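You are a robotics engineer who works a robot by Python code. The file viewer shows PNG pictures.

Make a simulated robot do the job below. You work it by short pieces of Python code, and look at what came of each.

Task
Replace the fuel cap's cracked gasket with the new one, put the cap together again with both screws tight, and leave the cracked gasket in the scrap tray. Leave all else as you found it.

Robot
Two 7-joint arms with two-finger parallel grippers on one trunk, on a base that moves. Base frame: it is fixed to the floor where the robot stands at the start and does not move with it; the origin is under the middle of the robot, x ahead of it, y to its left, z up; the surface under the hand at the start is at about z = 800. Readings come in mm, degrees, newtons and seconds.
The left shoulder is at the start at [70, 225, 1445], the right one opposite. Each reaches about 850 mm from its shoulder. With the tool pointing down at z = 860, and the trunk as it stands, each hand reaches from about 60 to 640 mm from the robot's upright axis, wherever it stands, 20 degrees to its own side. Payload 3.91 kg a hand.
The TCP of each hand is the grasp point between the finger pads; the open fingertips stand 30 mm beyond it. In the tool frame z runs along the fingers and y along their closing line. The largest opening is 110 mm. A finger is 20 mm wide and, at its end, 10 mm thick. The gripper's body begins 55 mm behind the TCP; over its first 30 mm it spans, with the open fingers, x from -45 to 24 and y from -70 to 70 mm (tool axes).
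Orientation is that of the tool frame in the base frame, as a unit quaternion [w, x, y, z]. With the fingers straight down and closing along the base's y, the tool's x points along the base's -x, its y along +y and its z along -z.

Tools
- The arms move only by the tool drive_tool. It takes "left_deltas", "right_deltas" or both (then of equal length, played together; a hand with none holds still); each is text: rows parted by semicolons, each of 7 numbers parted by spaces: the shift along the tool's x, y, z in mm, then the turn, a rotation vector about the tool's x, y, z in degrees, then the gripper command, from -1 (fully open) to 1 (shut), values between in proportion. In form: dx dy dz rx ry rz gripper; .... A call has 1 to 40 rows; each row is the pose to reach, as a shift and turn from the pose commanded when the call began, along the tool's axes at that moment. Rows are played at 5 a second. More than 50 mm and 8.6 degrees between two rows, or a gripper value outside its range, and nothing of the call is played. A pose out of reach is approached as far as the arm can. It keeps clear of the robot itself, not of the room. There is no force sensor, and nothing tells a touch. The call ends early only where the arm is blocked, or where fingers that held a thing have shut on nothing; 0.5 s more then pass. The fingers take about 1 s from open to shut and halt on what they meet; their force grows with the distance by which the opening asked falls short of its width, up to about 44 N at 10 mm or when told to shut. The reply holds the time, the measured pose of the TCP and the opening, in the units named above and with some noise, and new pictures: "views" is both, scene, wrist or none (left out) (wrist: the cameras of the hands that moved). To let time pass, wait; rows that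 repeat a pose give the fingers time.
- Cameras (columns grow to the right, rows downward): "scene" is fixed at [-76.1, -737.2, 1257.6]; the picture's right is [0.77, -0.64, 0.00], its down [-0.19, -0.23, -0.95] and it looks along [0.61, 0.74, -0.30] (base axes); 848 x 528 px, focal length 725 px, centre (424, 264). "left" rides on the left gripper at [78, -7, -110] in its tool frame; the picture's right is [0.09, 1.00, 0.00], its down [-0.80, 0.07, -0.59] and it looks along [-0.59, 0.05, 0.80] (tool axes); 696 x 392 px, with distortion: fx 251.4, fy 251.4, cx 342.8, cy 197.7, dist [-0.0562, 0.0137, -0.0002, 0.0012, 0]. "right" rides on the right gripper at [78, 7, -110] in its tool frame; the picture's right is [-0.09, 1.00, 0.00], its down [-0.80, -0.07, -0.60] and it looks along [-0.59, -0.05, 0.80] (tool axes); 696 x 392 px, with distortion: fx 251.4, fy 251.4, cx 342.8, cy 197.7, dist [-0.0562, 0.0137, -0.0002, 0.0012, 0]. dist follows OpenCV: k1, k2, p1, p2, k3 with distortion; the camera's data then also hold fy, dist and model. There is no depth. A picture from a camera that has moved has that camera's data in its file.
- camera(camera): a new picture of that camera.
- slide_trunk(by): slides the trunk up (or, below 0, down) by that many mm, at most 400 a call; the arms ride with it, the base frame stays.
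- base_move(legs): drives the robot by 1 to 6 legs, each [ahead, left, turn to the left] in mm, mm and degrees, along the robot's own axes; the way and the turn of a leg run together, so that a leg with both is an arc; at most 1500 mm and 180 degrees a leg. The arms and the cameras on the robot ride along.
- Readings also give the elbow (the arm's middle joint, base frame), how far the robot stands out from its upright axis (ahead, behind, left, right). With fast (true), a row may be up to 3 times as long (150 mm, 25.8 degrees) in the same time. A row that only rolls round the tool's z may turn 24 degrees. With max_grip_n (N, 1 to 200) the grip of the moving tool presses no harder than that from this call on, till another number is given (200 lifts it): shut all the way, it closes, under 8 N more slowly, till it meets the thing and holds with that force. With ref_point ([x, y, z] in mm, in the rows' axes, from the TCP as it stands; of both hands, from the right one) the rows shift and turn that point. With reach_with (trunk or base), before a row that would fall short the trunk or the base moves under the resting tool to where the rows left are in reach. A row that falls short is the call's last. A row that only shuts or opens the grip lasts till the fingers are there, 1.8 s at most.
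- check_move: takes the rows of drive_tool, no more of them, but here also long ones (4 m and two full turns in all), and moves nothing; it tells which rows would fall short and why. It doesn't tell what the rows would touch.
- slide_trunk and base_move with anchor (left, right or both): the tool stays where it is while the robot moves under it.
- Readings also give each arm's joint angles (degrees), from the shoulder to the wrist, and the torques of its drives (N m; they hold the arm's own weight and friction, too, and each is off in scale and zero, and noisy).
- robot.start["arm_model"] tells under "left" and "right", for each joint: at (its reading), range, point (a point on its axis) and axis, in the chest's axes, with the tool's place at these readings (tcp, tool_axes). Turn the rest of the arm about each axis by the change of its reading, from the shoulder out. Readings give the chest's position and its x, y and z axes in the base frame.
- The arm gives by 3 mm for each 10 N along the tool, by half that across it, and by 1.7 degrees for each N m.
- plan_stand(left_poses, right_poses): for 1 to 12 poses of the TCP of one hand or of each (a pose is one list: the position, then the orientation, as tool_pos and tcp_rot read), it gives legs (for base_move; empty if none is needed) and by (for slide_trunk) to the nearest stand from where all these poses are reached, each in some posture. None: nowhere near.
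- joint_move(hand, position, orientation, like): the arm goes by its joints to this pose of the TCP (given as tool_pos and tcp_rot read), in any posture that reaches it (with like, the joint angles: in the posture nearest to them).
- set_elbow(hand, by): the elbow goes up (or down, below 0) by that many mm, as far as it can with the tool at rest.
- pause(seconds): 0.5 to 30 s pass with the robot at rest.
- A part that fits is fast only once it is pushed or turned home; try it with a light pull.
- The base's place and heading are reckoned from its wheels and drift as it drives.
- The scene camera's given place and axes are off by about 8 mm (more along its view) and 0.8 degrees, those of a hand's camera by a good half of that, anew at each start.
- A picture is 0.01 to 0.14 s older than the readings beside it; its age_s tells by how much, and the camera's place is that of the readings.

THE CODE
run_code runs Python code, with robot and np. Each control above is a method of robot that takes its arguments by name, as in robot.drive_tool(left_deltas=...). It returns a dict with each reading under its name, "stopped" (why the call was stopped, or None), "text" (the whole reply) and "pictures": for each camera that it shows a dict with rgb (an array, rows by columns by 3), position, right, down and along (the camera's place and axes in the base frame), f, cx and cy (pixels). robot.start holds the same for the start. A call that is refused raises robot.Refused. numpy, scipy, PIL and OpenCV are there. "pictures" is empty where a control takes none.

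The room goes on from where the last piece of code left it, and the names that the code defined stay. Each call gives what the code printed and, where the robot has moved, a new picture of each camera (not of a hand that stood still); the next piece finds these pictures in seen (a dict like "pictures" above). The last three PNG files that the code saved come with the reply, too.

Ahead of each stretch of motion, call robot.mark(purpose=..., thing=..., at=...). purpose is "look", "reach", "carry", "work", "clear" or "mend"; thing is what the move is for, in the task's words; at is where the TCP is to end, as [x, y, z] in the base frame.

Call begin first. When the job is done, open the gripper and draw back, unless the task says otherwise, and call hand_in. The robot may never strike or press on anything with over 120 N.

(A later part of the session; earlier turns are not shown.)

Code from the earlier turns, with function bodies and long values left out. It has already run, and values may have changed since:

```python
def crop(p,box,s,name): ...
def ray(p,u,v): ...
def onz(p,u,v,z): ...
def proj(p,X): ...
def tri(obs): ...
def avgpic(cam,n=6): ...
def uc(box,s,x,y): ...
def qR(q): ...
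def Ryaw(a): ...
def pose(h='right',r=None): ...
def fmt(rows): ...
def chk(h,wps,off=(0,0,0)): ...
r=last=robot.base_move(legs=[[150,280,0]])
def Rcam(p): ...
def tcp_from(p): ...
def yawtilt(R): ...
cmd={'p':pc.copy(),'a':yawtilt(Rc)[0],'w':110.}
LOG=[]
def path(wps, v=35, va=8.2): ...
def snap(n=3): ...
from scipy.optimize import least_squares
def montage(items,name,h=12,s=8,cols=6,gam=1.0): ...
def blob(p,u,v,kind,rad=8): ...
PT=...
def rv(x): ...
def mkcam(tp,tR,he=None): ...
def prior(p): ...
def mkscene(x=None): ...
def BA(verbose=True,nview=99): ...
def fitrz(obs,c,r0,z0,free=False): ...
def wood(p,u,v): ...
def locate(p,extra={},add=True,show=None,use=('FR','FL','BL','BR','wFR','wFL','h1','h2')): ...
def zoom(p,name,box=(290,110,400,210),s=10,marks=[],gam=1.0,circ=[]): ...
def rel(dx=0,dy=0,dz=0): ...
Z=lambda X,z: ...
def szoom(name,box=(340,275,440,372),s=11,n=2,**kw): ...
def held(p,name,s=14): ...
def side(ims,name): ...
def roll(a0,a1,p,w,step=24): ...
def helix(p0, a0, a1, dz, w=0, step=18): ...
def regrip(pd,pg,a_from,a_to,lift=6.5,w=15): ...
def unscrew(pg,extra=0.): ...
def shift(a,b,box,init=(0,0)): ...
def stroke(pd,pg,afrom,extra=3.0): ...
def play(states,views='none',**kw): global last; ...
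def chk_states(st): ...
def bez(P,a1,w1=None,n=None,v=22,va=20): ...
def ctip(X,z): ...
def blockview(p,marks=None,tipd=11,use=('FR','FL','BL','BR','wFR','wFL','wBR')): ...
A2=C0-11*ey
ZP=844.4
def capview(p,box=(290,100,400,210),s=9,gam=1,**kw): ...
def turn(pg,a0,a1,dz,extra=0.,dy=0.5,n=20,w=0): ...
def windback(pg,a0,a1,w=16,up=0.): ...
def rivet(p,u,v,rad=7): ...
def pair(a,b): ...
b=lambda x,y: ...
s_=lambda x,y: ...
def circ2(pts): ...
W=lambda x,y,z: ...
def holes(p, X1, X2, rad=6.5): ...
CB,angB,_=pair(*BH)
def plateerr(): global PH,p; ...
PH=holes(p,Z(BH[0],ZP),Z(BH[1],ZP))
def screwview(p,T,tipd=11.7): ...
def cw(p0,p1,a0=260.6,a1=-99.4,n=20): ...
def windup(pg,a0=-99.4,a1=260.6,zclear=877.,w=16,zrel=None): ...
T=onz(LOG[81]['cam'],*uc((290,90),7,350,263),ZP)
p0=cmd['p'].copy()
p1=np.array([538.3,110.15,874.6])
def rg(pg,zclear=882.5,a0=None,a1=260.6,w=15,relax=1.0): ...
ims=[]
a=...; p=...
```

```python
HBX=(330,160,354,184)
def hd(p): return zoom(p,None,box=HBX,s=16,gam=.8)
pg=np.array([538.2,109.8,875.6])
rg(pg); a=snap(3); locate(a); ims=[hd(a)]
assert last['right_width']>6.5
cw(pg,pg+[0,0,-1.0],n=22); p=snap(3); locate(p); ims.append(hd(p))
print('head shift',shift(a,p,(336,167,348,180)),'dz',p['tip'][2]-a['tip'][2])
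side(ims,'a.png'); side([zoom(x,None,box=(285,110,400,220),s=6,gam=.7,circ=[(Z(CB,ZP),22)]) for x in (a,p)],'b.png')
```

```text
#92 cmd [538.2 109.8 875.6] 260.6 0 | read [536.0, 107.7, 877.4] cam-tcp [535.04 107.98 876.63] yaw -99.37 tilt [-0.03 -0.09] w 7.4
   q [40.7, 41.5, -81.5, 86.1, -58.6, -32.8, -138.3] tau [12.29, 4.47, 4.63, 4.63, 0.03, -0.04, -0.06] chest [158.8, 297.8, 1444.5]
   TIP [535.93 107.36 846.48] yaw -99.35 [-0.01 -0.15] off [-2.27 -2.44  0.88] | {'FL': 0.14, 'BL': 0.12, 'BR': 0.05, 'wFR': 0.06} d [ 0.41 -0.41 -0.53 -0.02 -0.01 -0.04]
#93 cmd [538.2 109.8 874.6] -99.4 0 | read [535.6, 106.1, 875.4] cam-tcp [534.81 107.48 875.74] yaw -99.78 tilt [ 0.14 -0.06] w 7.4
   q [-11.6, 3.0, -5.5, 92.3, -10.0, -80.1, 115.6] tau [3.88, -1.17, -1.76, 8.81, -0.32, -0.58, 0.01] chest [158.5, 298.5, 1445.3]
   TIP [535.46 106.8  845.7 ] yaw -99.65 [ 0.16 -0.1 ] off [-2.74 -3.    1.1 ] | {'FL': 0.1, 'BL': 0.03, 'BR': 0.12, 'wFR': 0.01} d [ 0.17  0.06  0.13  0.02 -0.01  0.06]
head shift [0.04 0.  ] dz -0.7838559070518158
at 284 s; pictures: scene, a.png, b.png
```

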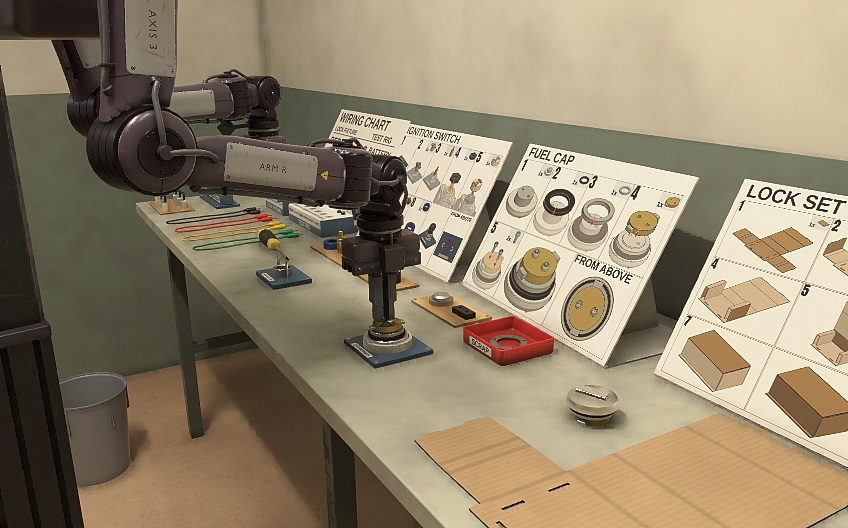

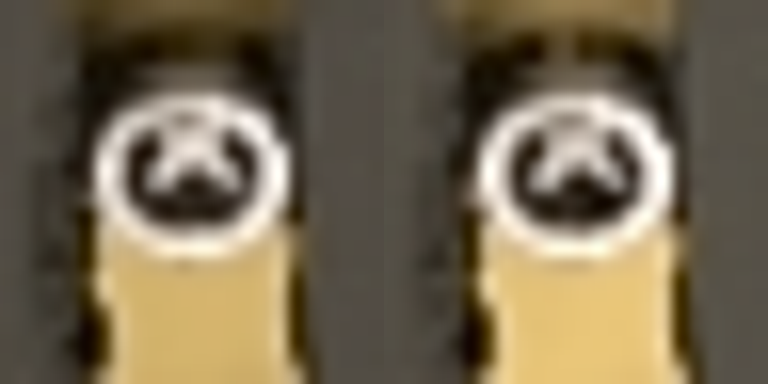

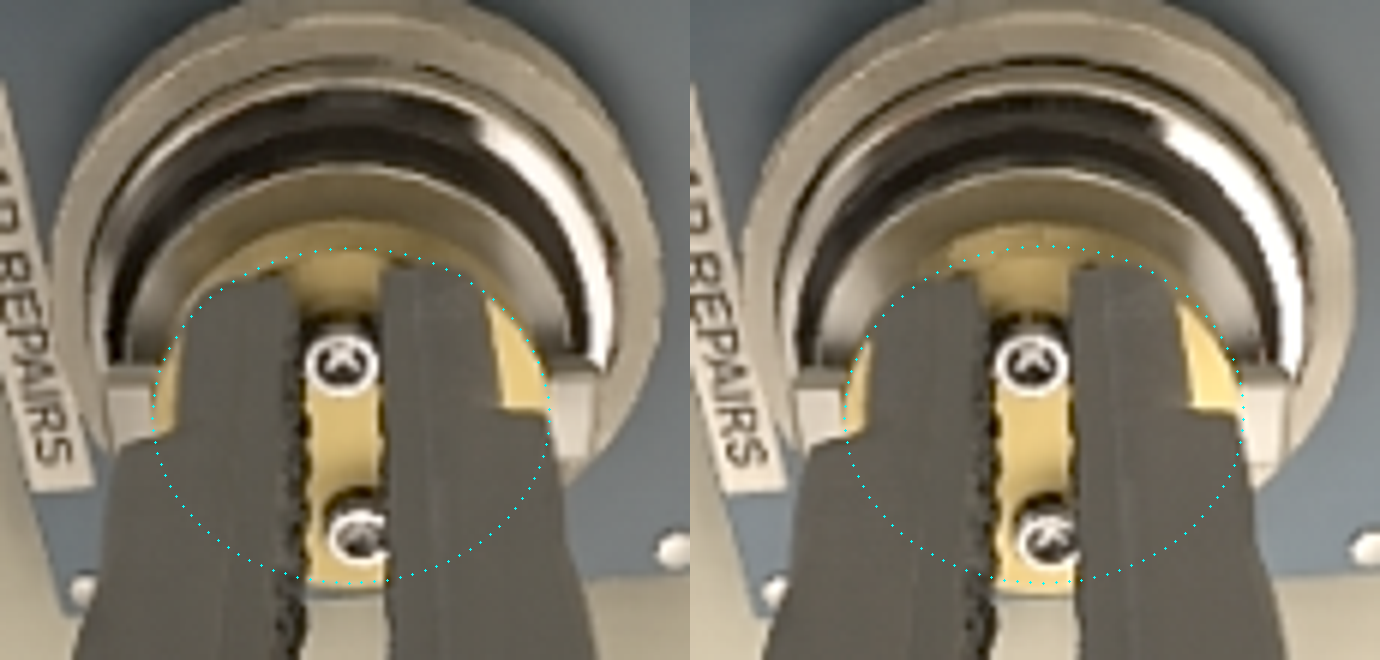

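```python
pg=np.array([538.3,109.9,875.0])
rg(pg); a=snap(3); locate(a); ims=[hd(a)]
assert last['right_width']>6.5
cw(pg,pg+[0,0,-.3],260.6,115.6,n=10); p=snap(4); locate(p); ims.append(zoom(p,None,box=HBX,s=16,gam=.5))
print('dz',p['tip'][2]-a['tip'][2])
side(ims,'a.png'); side([zoom(x,None,box=(285,110,400,220),s=6,gam=.6,circ=[(Z(CB,ZP),22)],marks=[Z(A2,850.4)]) for x in (a,p)],'b.png')
```

```text
#94 cmd [538.3 109.9 875. ] 260.6 0 | read [536.6, 108.2, 876.2] cam-tcp [536.23 108.56 875.77] yaw -99.22 tilt [-0.09 -0.18] w 7.4
   q [38.8, 41.1, -78.5, 85.6, -59.6, -33.9, -139.5] tau [13.19, 3.62, 4.77, 4.67, -0.04, -0.07, -0.07] chest [158.7, 298.0, 1445.8]
   TIP [536.19 108.04 845.68] yaw -99.26 [-0.22 -0.2 ] off [-2.11 -1.86  0.68] | {'FL': 0.08, 'BL': 0.11, 'BR': 0.12, 'wFR': 0.1} d [-0.11 -0.23 -0.3  -0.    0.04 -0.11]
#95 cmd [538.3 109.9 874.7] 115.6 0 | read [536.7, 107.9, 876.0] cam-tcp [536.87 108.97 874.42] yaw 115.45 tilt [-0.14  0.12] w 7.4
   q [15.2, 33.5, -42.3, 83.9, -66.2, -51.3, -13.3] tau [10.44, 4.64, 3.54, 7.24, -0.08, 0.01, 0.01] chest [159.3, 298.1, 1444.5]
   TIP [536.53 108.16 844.9 ] yaw 115.49 [-0.08  0.13] off [-1.77 -1.74  0.2 ] | {'FR': 0.22, 'BL': 0.38, 'BR': 0.22, 'wFR': 0.06} d [-0.22 -0.34 -0.3  -0.01 -0.01  0.06]
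dz -0.7761992716843906
at 291 s; pictures: scene, right, a.png, b.png
```

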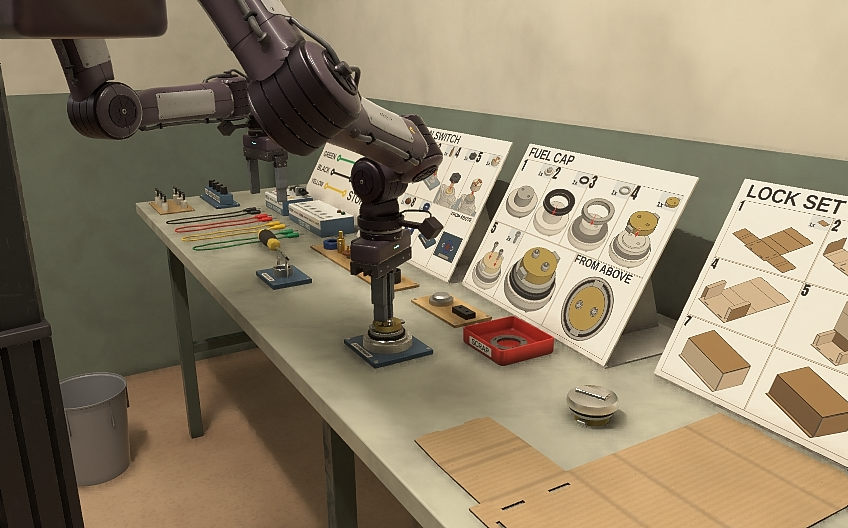

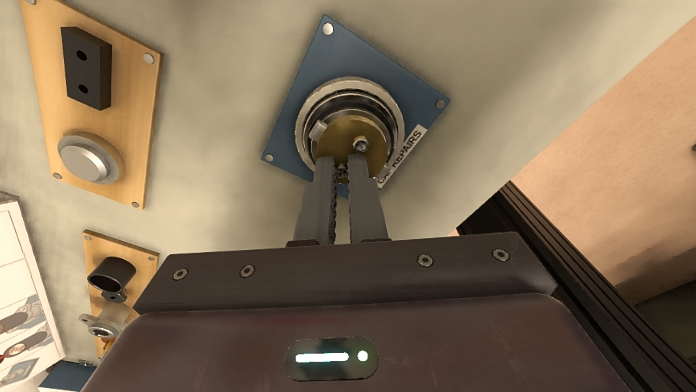

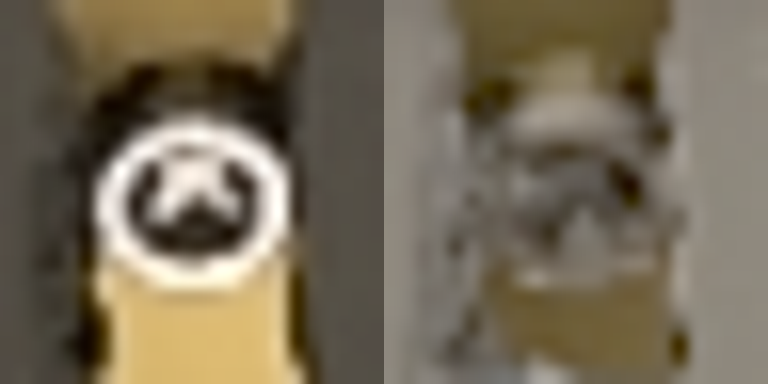

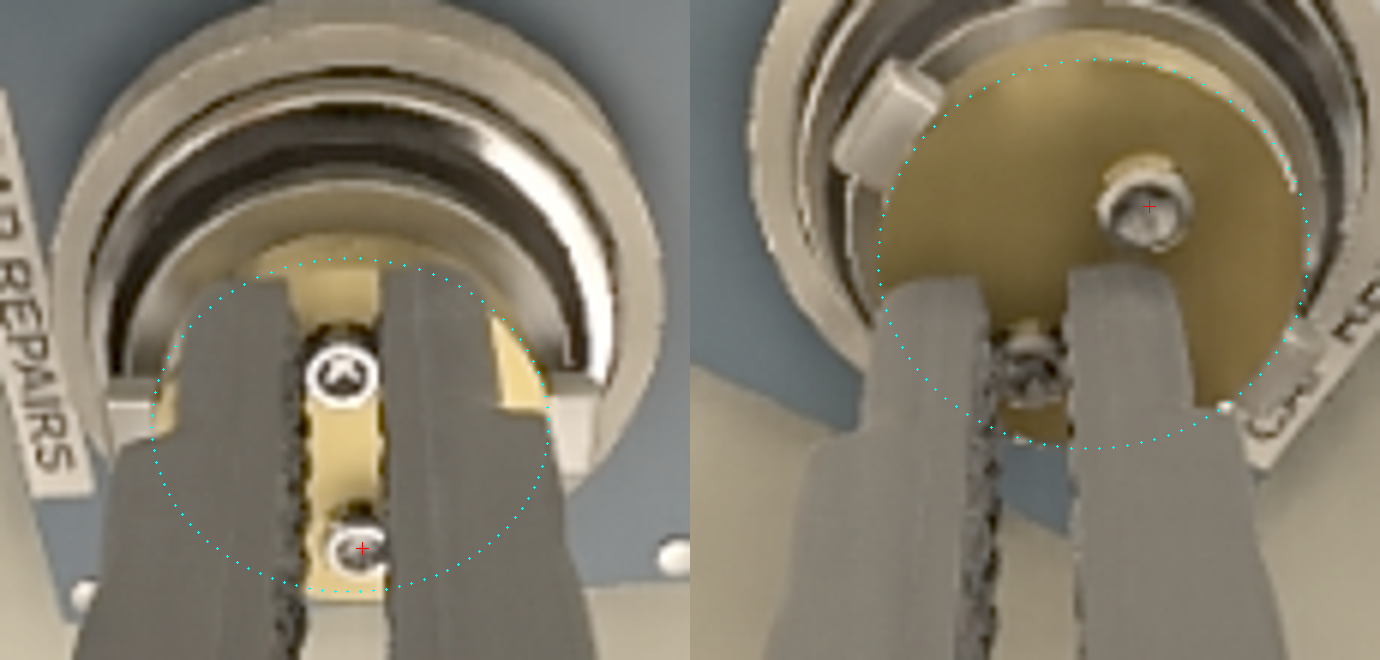

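```python
p0=cmd['p'].copy()
cw(p0,p0+[0,0,-.2],115.6,45.6,n=5); p=snap(2); locate(p); ims.append(zoom(p,None,box=HBX,s=16,gam=.5))
if abs(last['right_joint torques'][6]+0.05)<0.17:
    p0=cmd['p'].copy(); cw(p0,p0+[0,0,-.3],45.6,-99.4,n=10); p=snap(3); locate(p); ims.append(hd(p))
print('dz',p['tip'][2]-a['tip'][2])
side(ims,'a.png'); side([zoom(x,None,box=(285,110,400,220),s=6,gam=.6,circ=[(Z(CB,ZP),22)],marks=[Z(A2,850.4)]) for x in (a,p)],'b.png')
```

```text
#96 cmd [538.3 109.9 874.5] 45.6 0 | read [534.9, 107.3, 876.4] cam-tcp [535.39 107.81 875.35] yaw 45.59 tilt [ 0.11 -0.07] w 7.4
   q [2.8, 22.6, -20.8, 84.6, -64.4, -65.4, 38.1] tau [9.72, 3.21, 2.25, 7.35, -0.3, -0.11, 0.04] chest [158.0, 297.8, 1444.1]
   TIP [535.45 107.79 845.17] yaw 45.68 [ 0.05 -0.05] off [-2.85 -2.11  0.67] | {'FR': 0.2, 'FL': 0.08, 'BR': 0.15, 'wFR': 0.1} d [ 0.28  0.26 -0.7   0.04  0.03  0.06]
#97 cmd [538.3 109.9 874.2] -99.4 0 | read [537.5, 108.6, 875.3] cam-tcp [535.6  109.38 875.7 ] yaw -99.40 tilt [-0.13  0.11] w 7.4
   q [-11.5, 1.7, -5.7, 91.9, -3.4, -80.2, 108.9] tau [5.54, -0.78, -0.9, 9.24, 0.06, -0.26, 0.06] chest [158.1, 298.2, 1444.1]
   TIP [536.54 108.61 845.33] yaw -99.35 [-0.18  0.11] off [-1.76 -1.29  1.13] | {'FL': 0.05, 'BL': 0.08, 'BR': 0.07, 'wFR': 0.11} d [ 0.08 -0.44 -0.17 -0.03  0.04  0.02]
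dz -0.3522148112008381
at 295 s; pictures: scene, right, a.png, b.png
```

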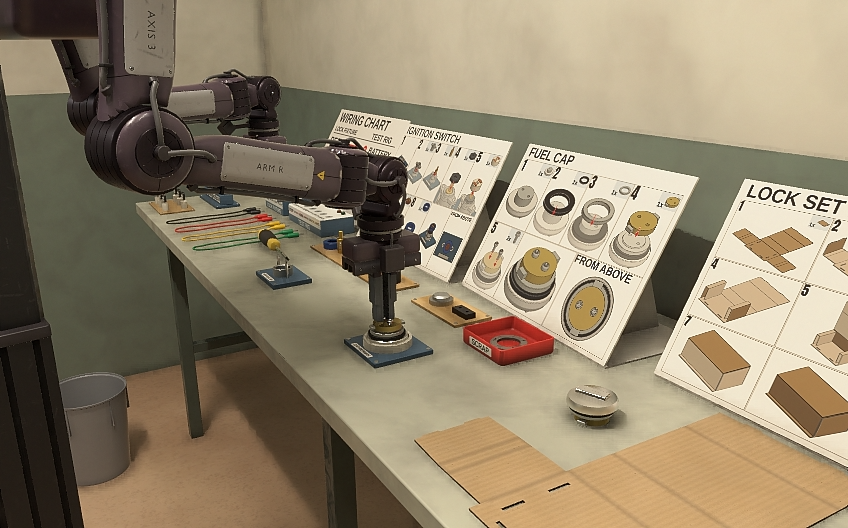

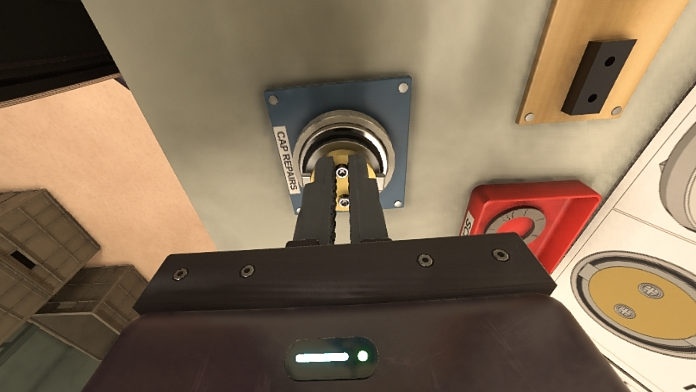

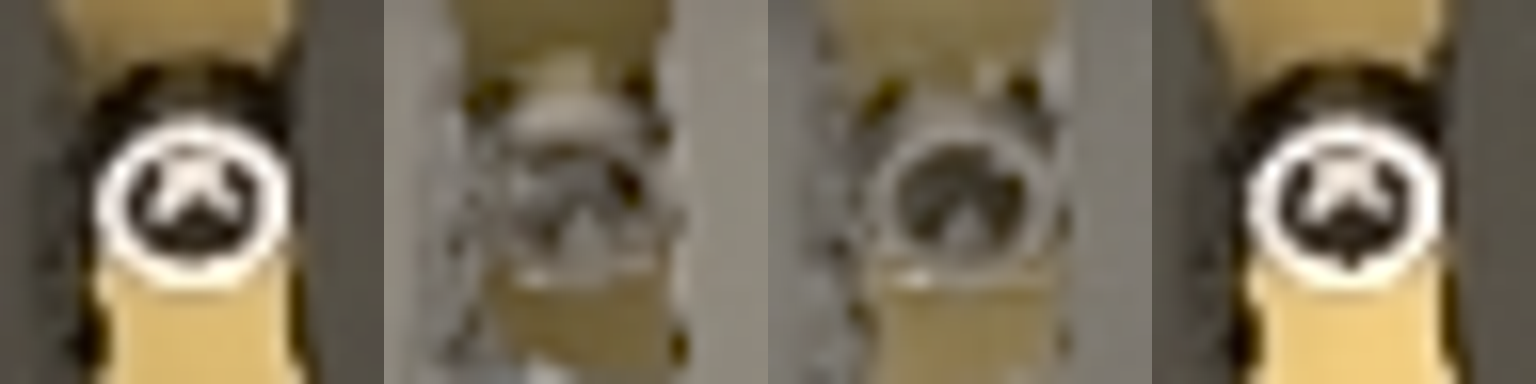

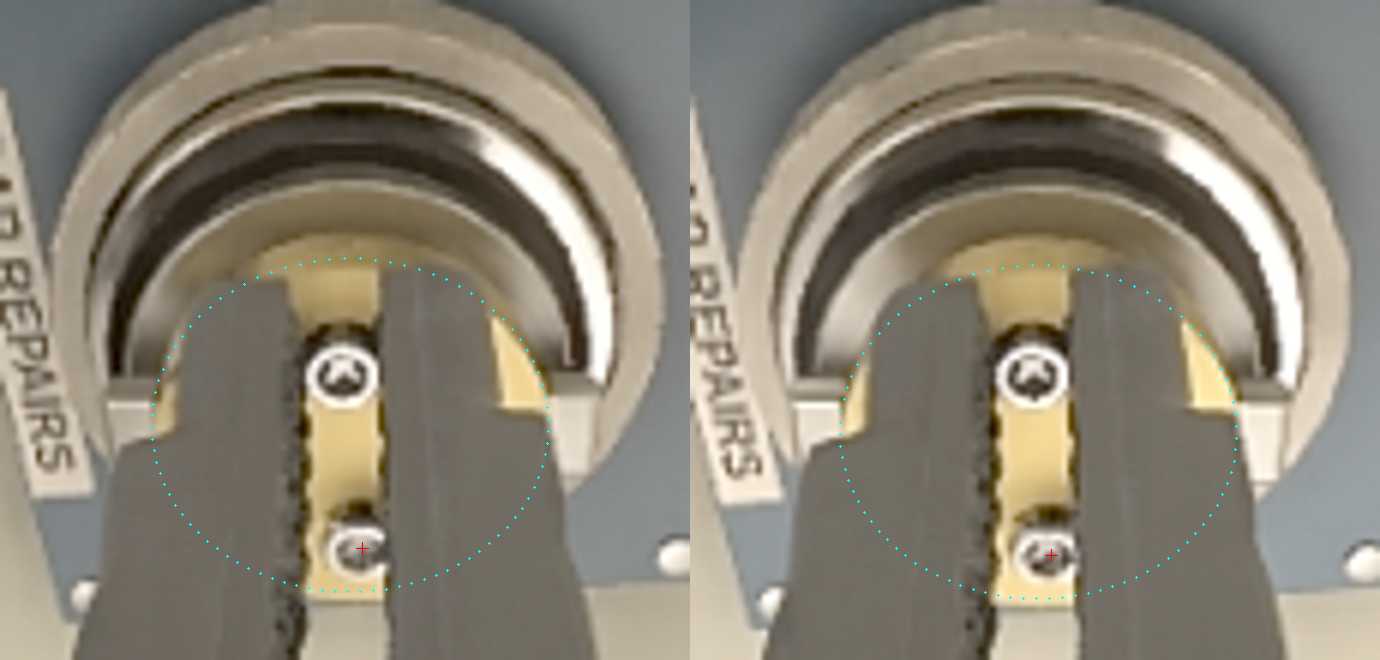

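```python
def adv(a,b):
    return 'head %s other %s ring %s flange %s lugs %s %s'%(shift(a,b,(336,167,348,180)),shift(a,b,(338,192,348,208)),shift(a,b,(322,136,362,147)),shift(a,b,(325,124,360,131)),shift(a,b,(377,168,386,192)),shift(a,b,(301,168,309,180)))
for i,j in [(86,87),(88,89),(90,91),(92,93),(94,97)]: print(i,j,adv(LOG[i],LOG[j]))
def prof(p,u=342,v0=115,v1=215,hw=1):
    return p['rgb'][v0:v1,u-hw:u+hw+1].astype(float).mean(1)
side([zoom(LOG[i],None,box=(328,140,358,214),s=10,gam=.7) for i in (5,92,93,94,97)],'a.png')
side([zoom(LOG[i],None,box=HBX,s=14,gam=.5) for i in (7,95,96,6,17)],'b.png')
```

```text
86 87 head [-0.03  0.08] other [-0.87  1.01] ring [-0.27  0.63] flange [-0.42  0.52] lugs [0.01 1.37] [-0.32 -0.27]
88 89 head [0.02 0.02] other [0.3  0.74] ring [-0.35  0.55] flange [0.08 0.57] lugs [0.19 0.56] [-0.   0.9]
90 91 head [ 0.09 -0.22] other [0.19 0.68] ring [1. 1.] flange [-0.08  0.46] lugs [0.29 2.95] [0.1  0.28]
92 93 head [0.04 0.  ] other [-0.21  1.09] ring [0.08 0.43] flange [-0.04  0.63] lugs [0.24 0.83] [-0.05  0.73]
94 97 head [0.04 0.  ] other [-0.36  0.88] ring [-0.32  0.57] flange [-0.39  0.62] lugs [0.06 1.18] [-0.4   0.32]
at 295 s; pictures: a.png, b.png
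```

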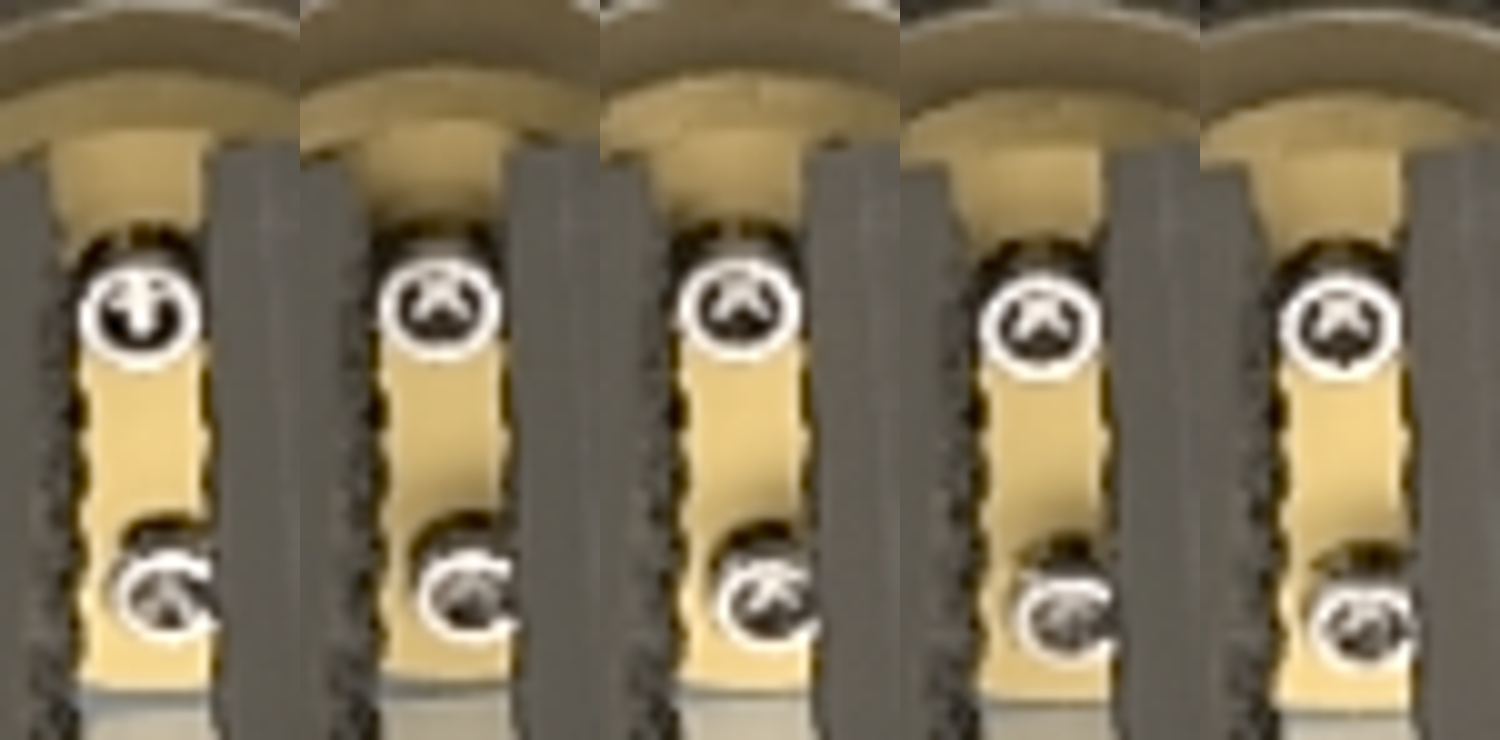

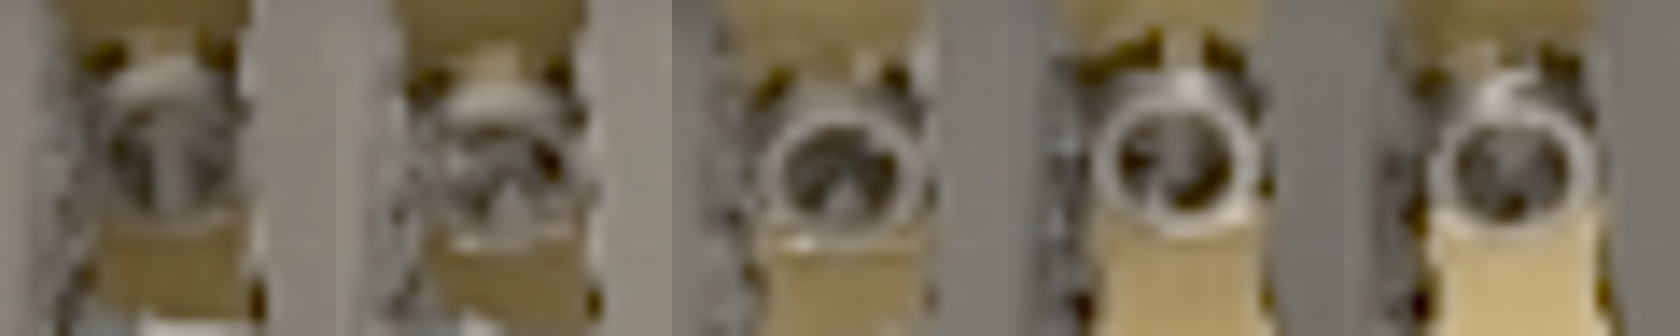

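```python
p0=cmd['p'].copy()
st=[(p0+[0,0,.1*i],-99.4-35*i/4,0) for i in range(1,5)]; t=chk_states(st); print(t)
if 'every' in t:
    play(st); p=snap(3); locate(p)
    side([hd(LOG[97]),zoom(p,None,box=HBX,s=16,gam=.6),zoom(p,None,box=(285,110,400,220),s=6,gam=.6,circ=[(Z(CB,ZP),22)],marks=[Z(A2,850.4)])],'a.png')
```

```text
every row is in reach
#98 cmd [538.3 109.9 874.6] -134.4 0 | read [537.4, 108.5, 875.6] cam-tcp [537.26 108.05 874.46] yaw -134.45 tilt [ 0.25 -0.13] w 7.7
   q [-11.5, -1.2, -7.2, 91.7, 15.5, -79.7, 126.2] tau [5.85, -0.79, -2.25, 8.96, -0.04, -0.4, 0.1] chest [158.1, 298.0, 1444.1]
   TIP [536.61 108.2  845.23] yaw -134.40 [ 0.14 -0.2 ] off [-1.69 -1.7   0.63] | {'FL': 0.17, 'BL': 0.09, 'BR': 0.1} d [-0.79  0.03  0.2   0.02  0.06 -0.  ]
at 296 s; pictures: scene, right, a.png
```

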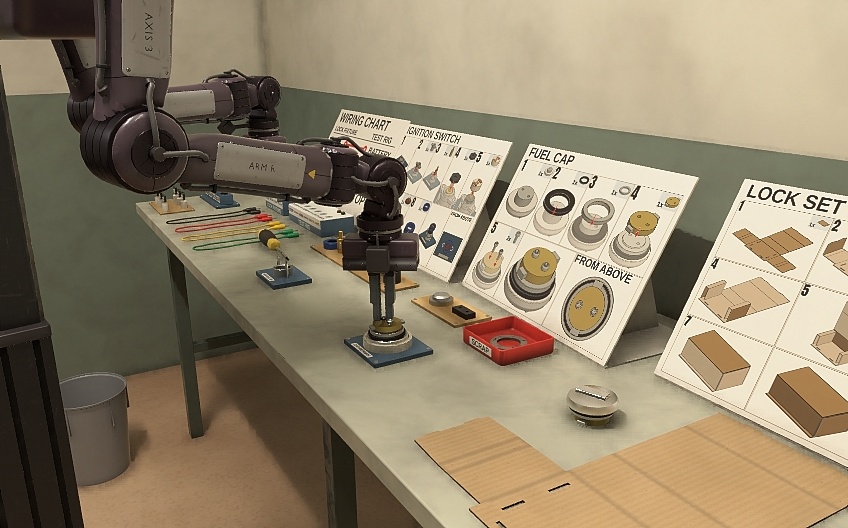

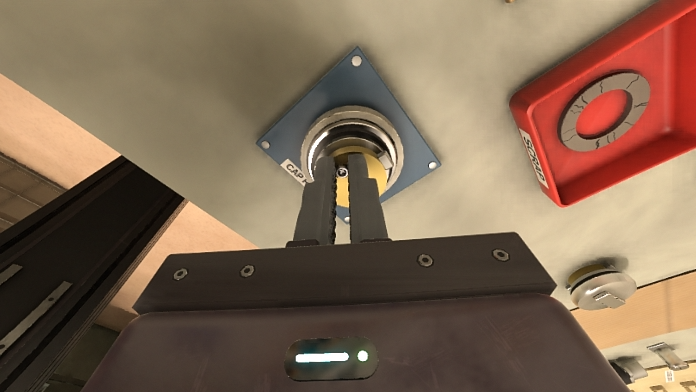

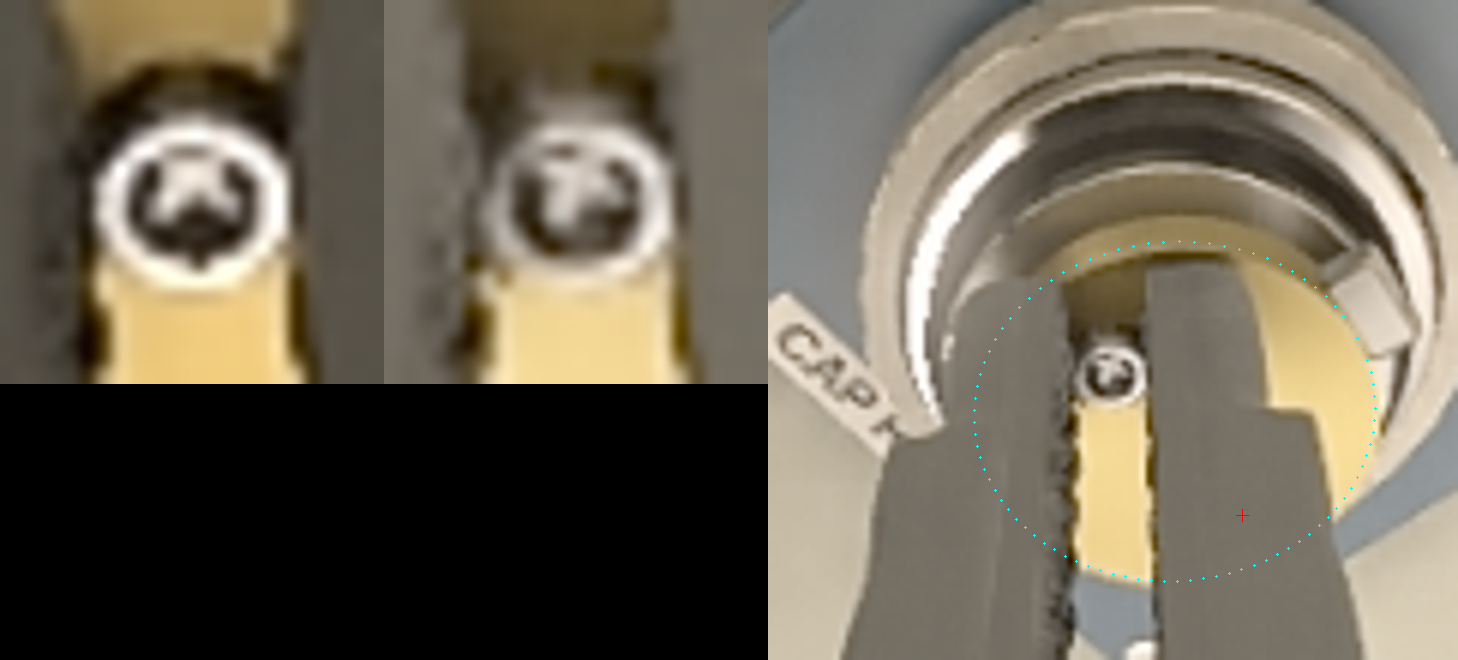

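```python
print(adv(LOG[5],LOG[97]))
p0=cmd['p'].copy()
st=[(p0,-134.4-55*i/6,0) for i in range(1,7)]; t=chk_states(st); print(t)
if 'every' in t:
    play(st); p=snap(3); locate(p)
    side([hd(LOG[97]),zoom(LOG[98],None,box=HBX,s=16,gam=.6),zoom(p,None,box=HBX,s=16,gam=.55)],'a.png'); zoom(p,'b.png',box=(285,110,400,220),s=6,gam=.6,circ=[(Z(CB,ZP),22)],marks=[Z(A2,850.4)])
```

```text
head [0.06 0.85] other [-0.38  3.3 ] ring [-0.4   1.27] flange [-0.38  1.25] lugs [0.08 3.98] [-0.56 -0.91]
every row is in reach
#99 cmd [538.3 109.9 874.6] -189.4 0 | read [535.5, 108.2, 876.5] cam-tcp [536.06 106.22 875.68] yaw 170.40 tilt [-0.2  -0.25] w 7.4
   q [-8.9, -6.8, -6.9, 88.7, 41.0, -77.8, 155.2] tau [7.31, -2.21, -3.07, 8.49, -0.25, -0.14, 0.05] chest [157.2, 299.3, 1445.6]
   TIP [536.18 107.62 845.93] yaw 170.45 [-0.22 -0.21] off [-2.12 -2.28  1.33] | {'FR': 0.14, 'BL': 0.18, 'BR': 0.27} d [ 0.51  0.52 -0.16  0.03  0.    0.  ]
at 298 s; pictures: scene, right, a.png, b.png
```

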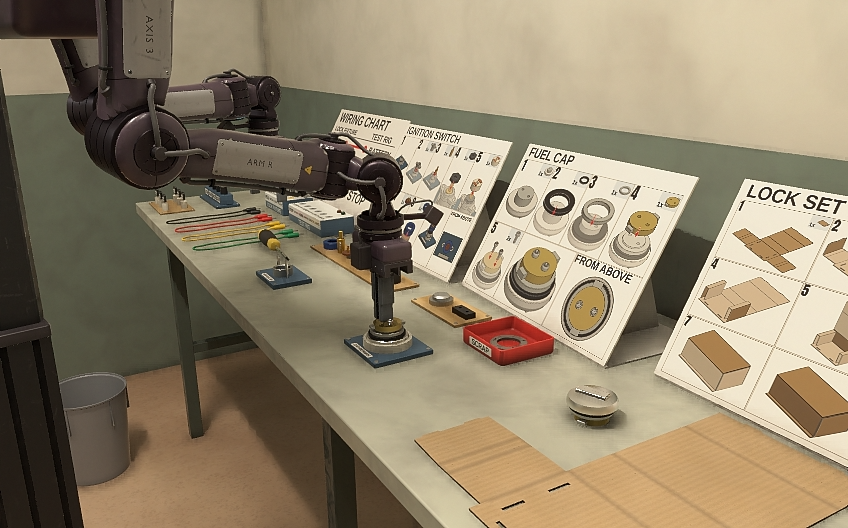

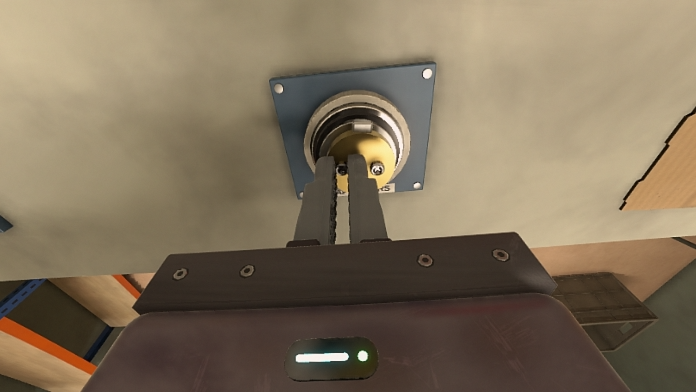

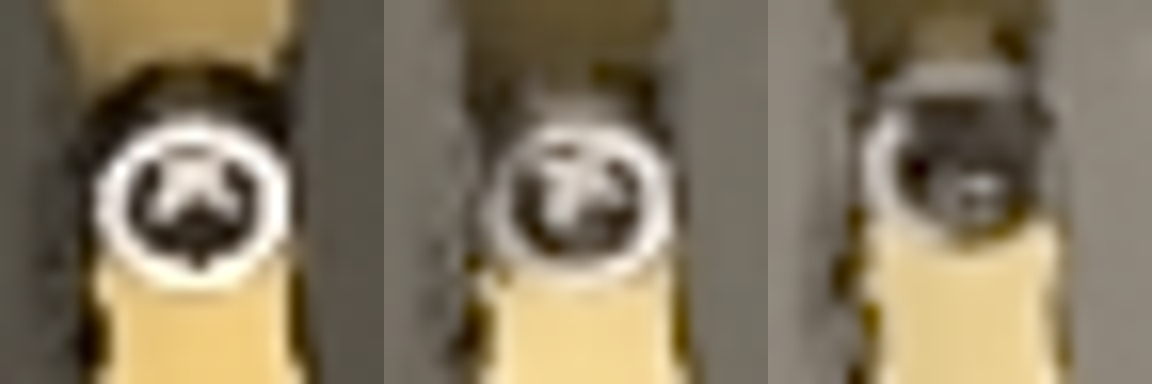

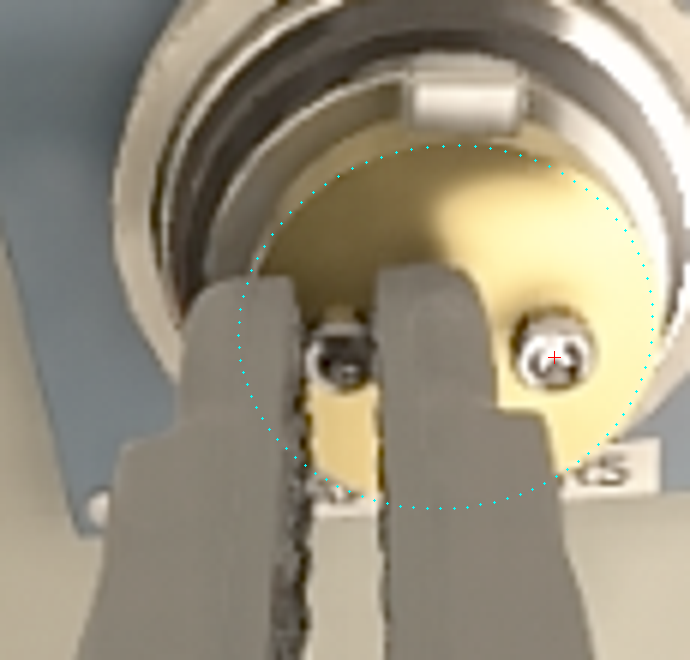

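```python
pg=np.array([534.4,88.4,875.8])
robot.mark(purpose="reach",thing="the other screw of the fuel cap",at=[float(x) for x in pg])
p0=cmd['p'].copy(); a0=cmd['a']
st=[(p0+[0,0,1],a0,13),(Z(p0,883),a0,13)]
pu=Z(pg,883)
for i,t in enumerate([.25,.75,1]):
    st.append((Z(p0,883)+(pu-Z(p0,883))*t,a0+8.5*(i+1),13 if i==0 else 16))
st+=roll(a0+25.5,260.6,pu,16,24)
st+=[((pu+pg)/2,260.6,16),(pg,260.6,16)]
play(st)
p=snap(3); locate(p)
zoom(p,'a.png',box=(290,120,400,230),s=8,gam=.8)
```

```text
#100 cmd [534.4  88.4 875.8] 260.6 16 | read [531.8, 86.0, 877.8] cam-tcp [532.66  86.69 877.01] yaw -99.36 tilt [-0.08 -0.14] w 16.4
   q [29.9, 43.3, -66.3, 86.6, -61.3, -37.7, -146.6] tau [10.97, 4.77, 4.4, 5.04, 0.16, -0.08, 0.01] chest [159.3, 297.6, 1445.5]
   TIP [531.94  86.2  847.47] yaw -99.25 [-0.14 -0.14] off [-2.46 -2.2   1.67] | {'FL': 0.07, 'BL': 0.06, 'BR': 0.06, 'wFR': 0.03} d [-0.22 -0.07  0.06  0.    0.01  0.09]
at 303 s; pictures: scene, right, a.png
```

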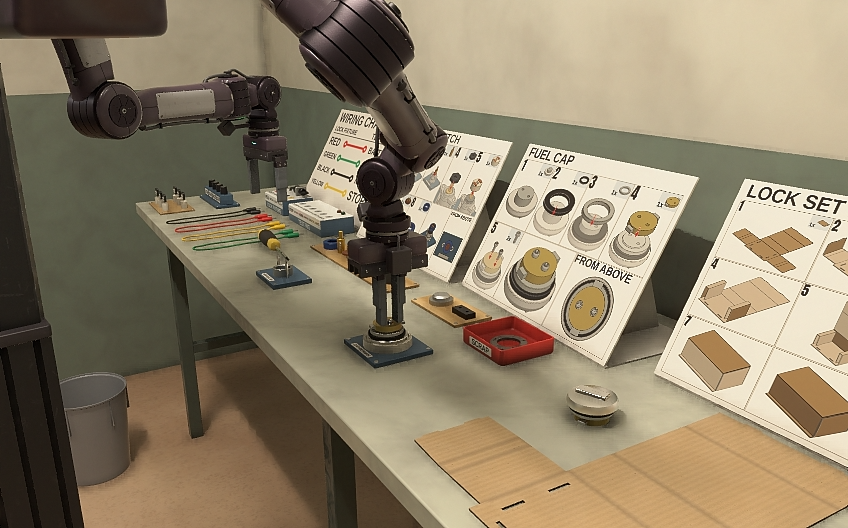

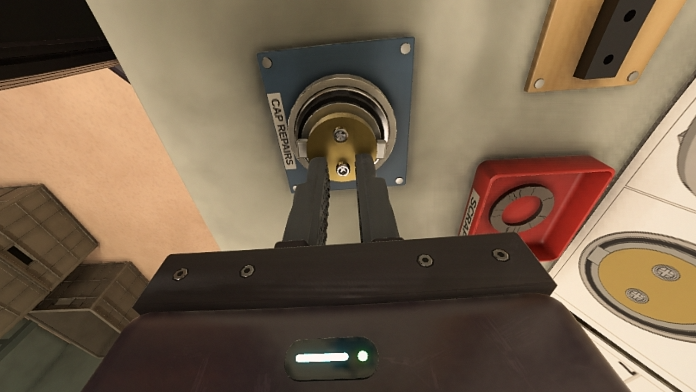

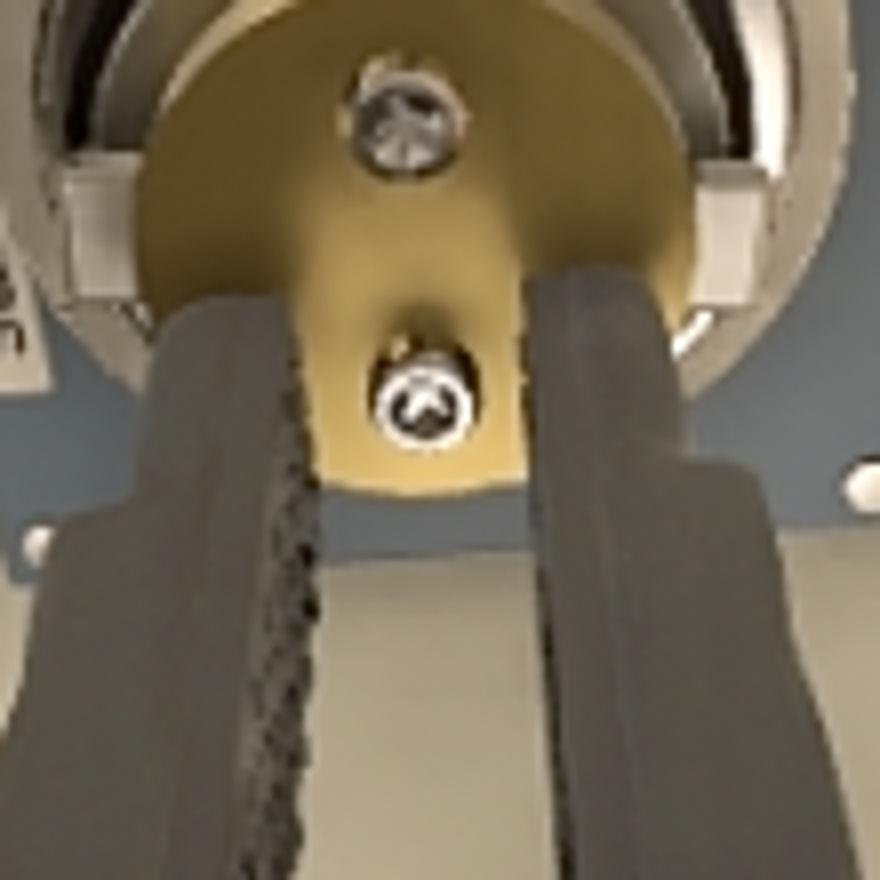

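```python
pg=np.array([534.6,88.4,875.5])
robot.mark(purpose="work",thing="the other screw of the fuel cap (turn it in)",at=[534.6,88.4,874.7])
play([(pg,260.6,0)])
pa=snap(3); locate(pa)
cw(pg,pg+[0,0,-0.8])
pb=snap(3); locate(pb)
side([zoom(q,None,box=(315,120,375,190),s=10,gam=.8) for q in (pa,pb)],'a.png')
try: adv(pa,pb)
except Exception as e: print(e)
```

```text
#101 cmd [534.6  88.4 875.5] 260.6 0 | read [531.4, 87.0, 877.2] cam-tcp [532.43  86.18 878.16] yaw -99.35 tilt [-0.2  -0.14] w 7.6
   q [29.9, 43.2, -66.3, 86.3, -61.3, -37.6, -146.7] tau [11.17, 4.15, 3.6, 5.22, 0.1, 0.13, -0.06] chest [159.4, 297.5, 1445.5]
   TIP [532.05  85.92 846.98] yaw -99.28 [-0.24 -0.14] off [-2.55 -2.48  1.48] | {'FR': 0.22, 'FL': 0.11, 'BL': 0.07, 'BR': 0.12, 'wFR': 0.14} d [ 0.26 -0.59 -0.7  -0.01 -0.03  0.02]
#102 cmd [534.6  88.4 874.7] -99.4 0 | read [532.7, 85.9, 876.0] cam-tcp [531.12  85.69 876.15] yaw -99.82 tilt [-0.19 -0.06] w 7.6
   q [-12.4, -1.2, -2.9, 92.8, 10.9, -80.3, 91.7] tau [4.74, -1.89, -2.73, 7.62, -0.2, -0.48, -0.08] chest [157.9, 299.1, 1444.8]
   TIP [532.22  85.78 846.04] yaw -99.73 [-0.23  0.  ] off [-2.38 -2.62  1.34] | {'FR': 0.09, 'FL': 0.12, 'BL': 0.07, 'BR': 0.11, 'wFR': 0.05} d [ 0.43 -0.02 -0.04  0.02 -0.03  0.09]
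at 308 s; pictures: scene, right, a.png
```

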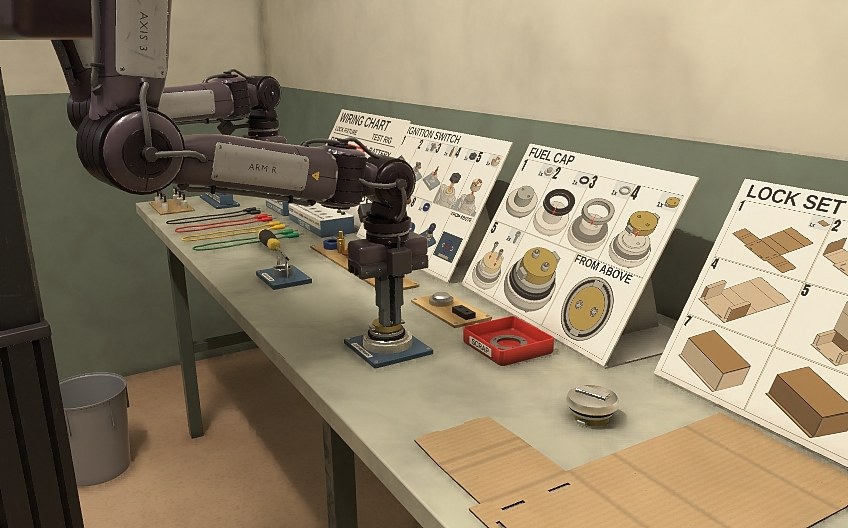

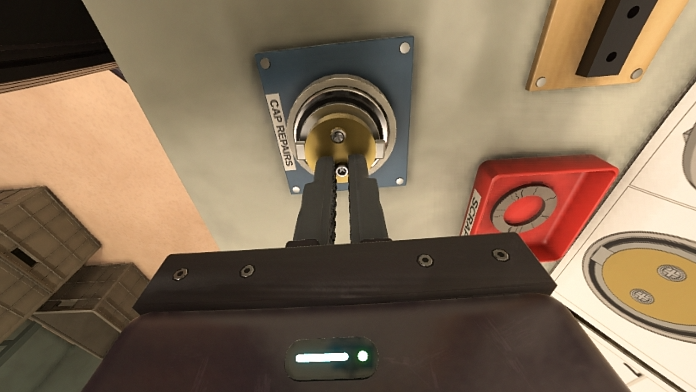

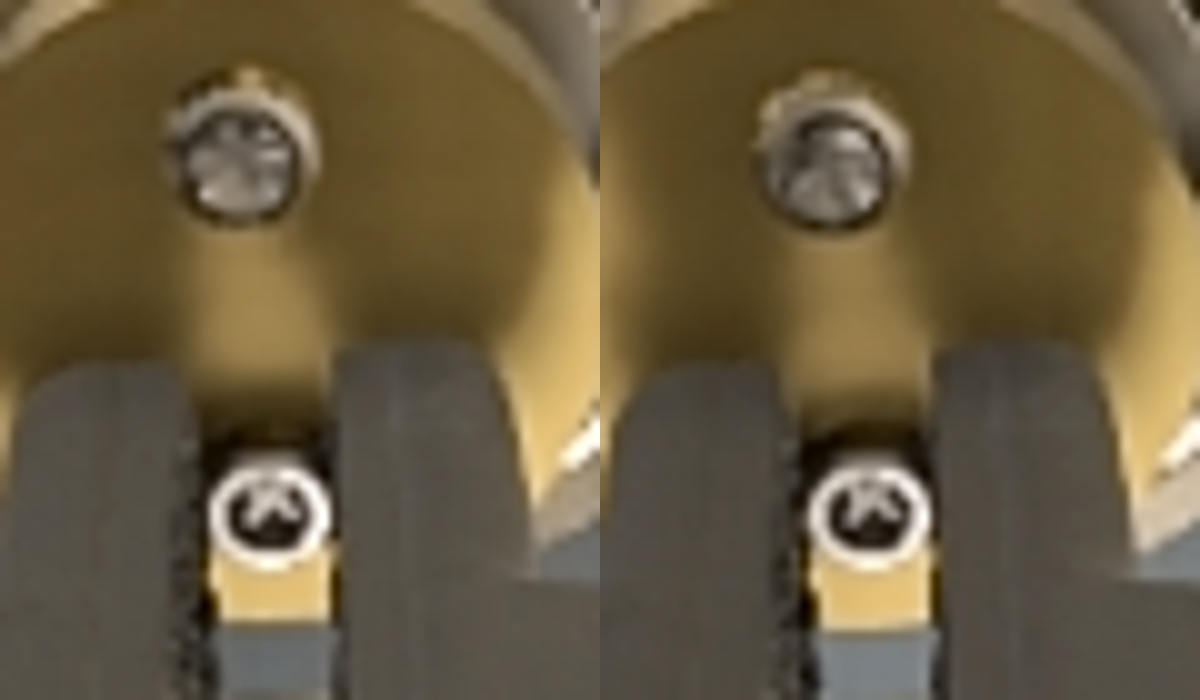

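```python
pg=np.array([534.7,88.6,875.1])
robot.mark(purpose="work",thing="the other screw of the fuel cap (turn it in)",at=[534.7,88.6,874.3])
rg(pg)
pa=snap(3); locate(pa)
cw(pg,pg+[0,0,-0.8])
pb=snap(3); locate(pb)
side([zoom(q,None,box=(315,120,375,190),s=10,gam=.8) for q in (pa,pb)],'a.png')
```

```text
#103 cmd [534.7  88.6 875.1] 260.6 0 | read [534.0, 86.6, 875.6] cam-tcp [531.86  86.84 875.87] yaw -99.53 tilt [-0.22 -0.15] w 7.7
   q [28.9, 42.7, -64.6, 86.1, -61.8, -38.5, -147.0] tau [11.3, 5.77, 4.47, 5.93, 0.01, -0.18, -0.06] chest [158.6, 297.6, 1444.1]
   TIP [533.2   86.45 845.78] yaw -99.53 [-0.2  -0.21] off [-1.5  -2.15  0.68] | {'FR': 0.08, 'FL': 0.05, 'BL': 0.09, 'BR': 0.13, 'wFR': 0.06} d [ 0.37 -0.16  0.04  0.01 -0.08 -0.07]
#104 cmd [534.7  88.6 874.3] -99.4 0 | read [533.4, 87.7, 874.8] cam-tcp [533.03  86.08 875.99] yaw -99.77 tilt [-0.12 -0.11] w 7.6
   q [-12.1, -2.2, -3.5, 92.2, 17.5, -79.9, 85.7] tau [6.1, -1.29, -2.45, 8.88, -0.19, -0.31, -0.04] chest [158.9, 297.9, 1444.5]
   TIP [532.69  86.83 845.12] yaw -99.75 [-0.28 -0.13] off [-2.01 -1.77  0.82] | {'FR': 0.07, 'FL': 0.14, 'BL': 0.25, 'BR': 0.15, 'wFR': 0.04} d [-0.38  0.01 -0.28 -0.    0.05  0.04]
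at 318 s; pictures: scene, a.png
```

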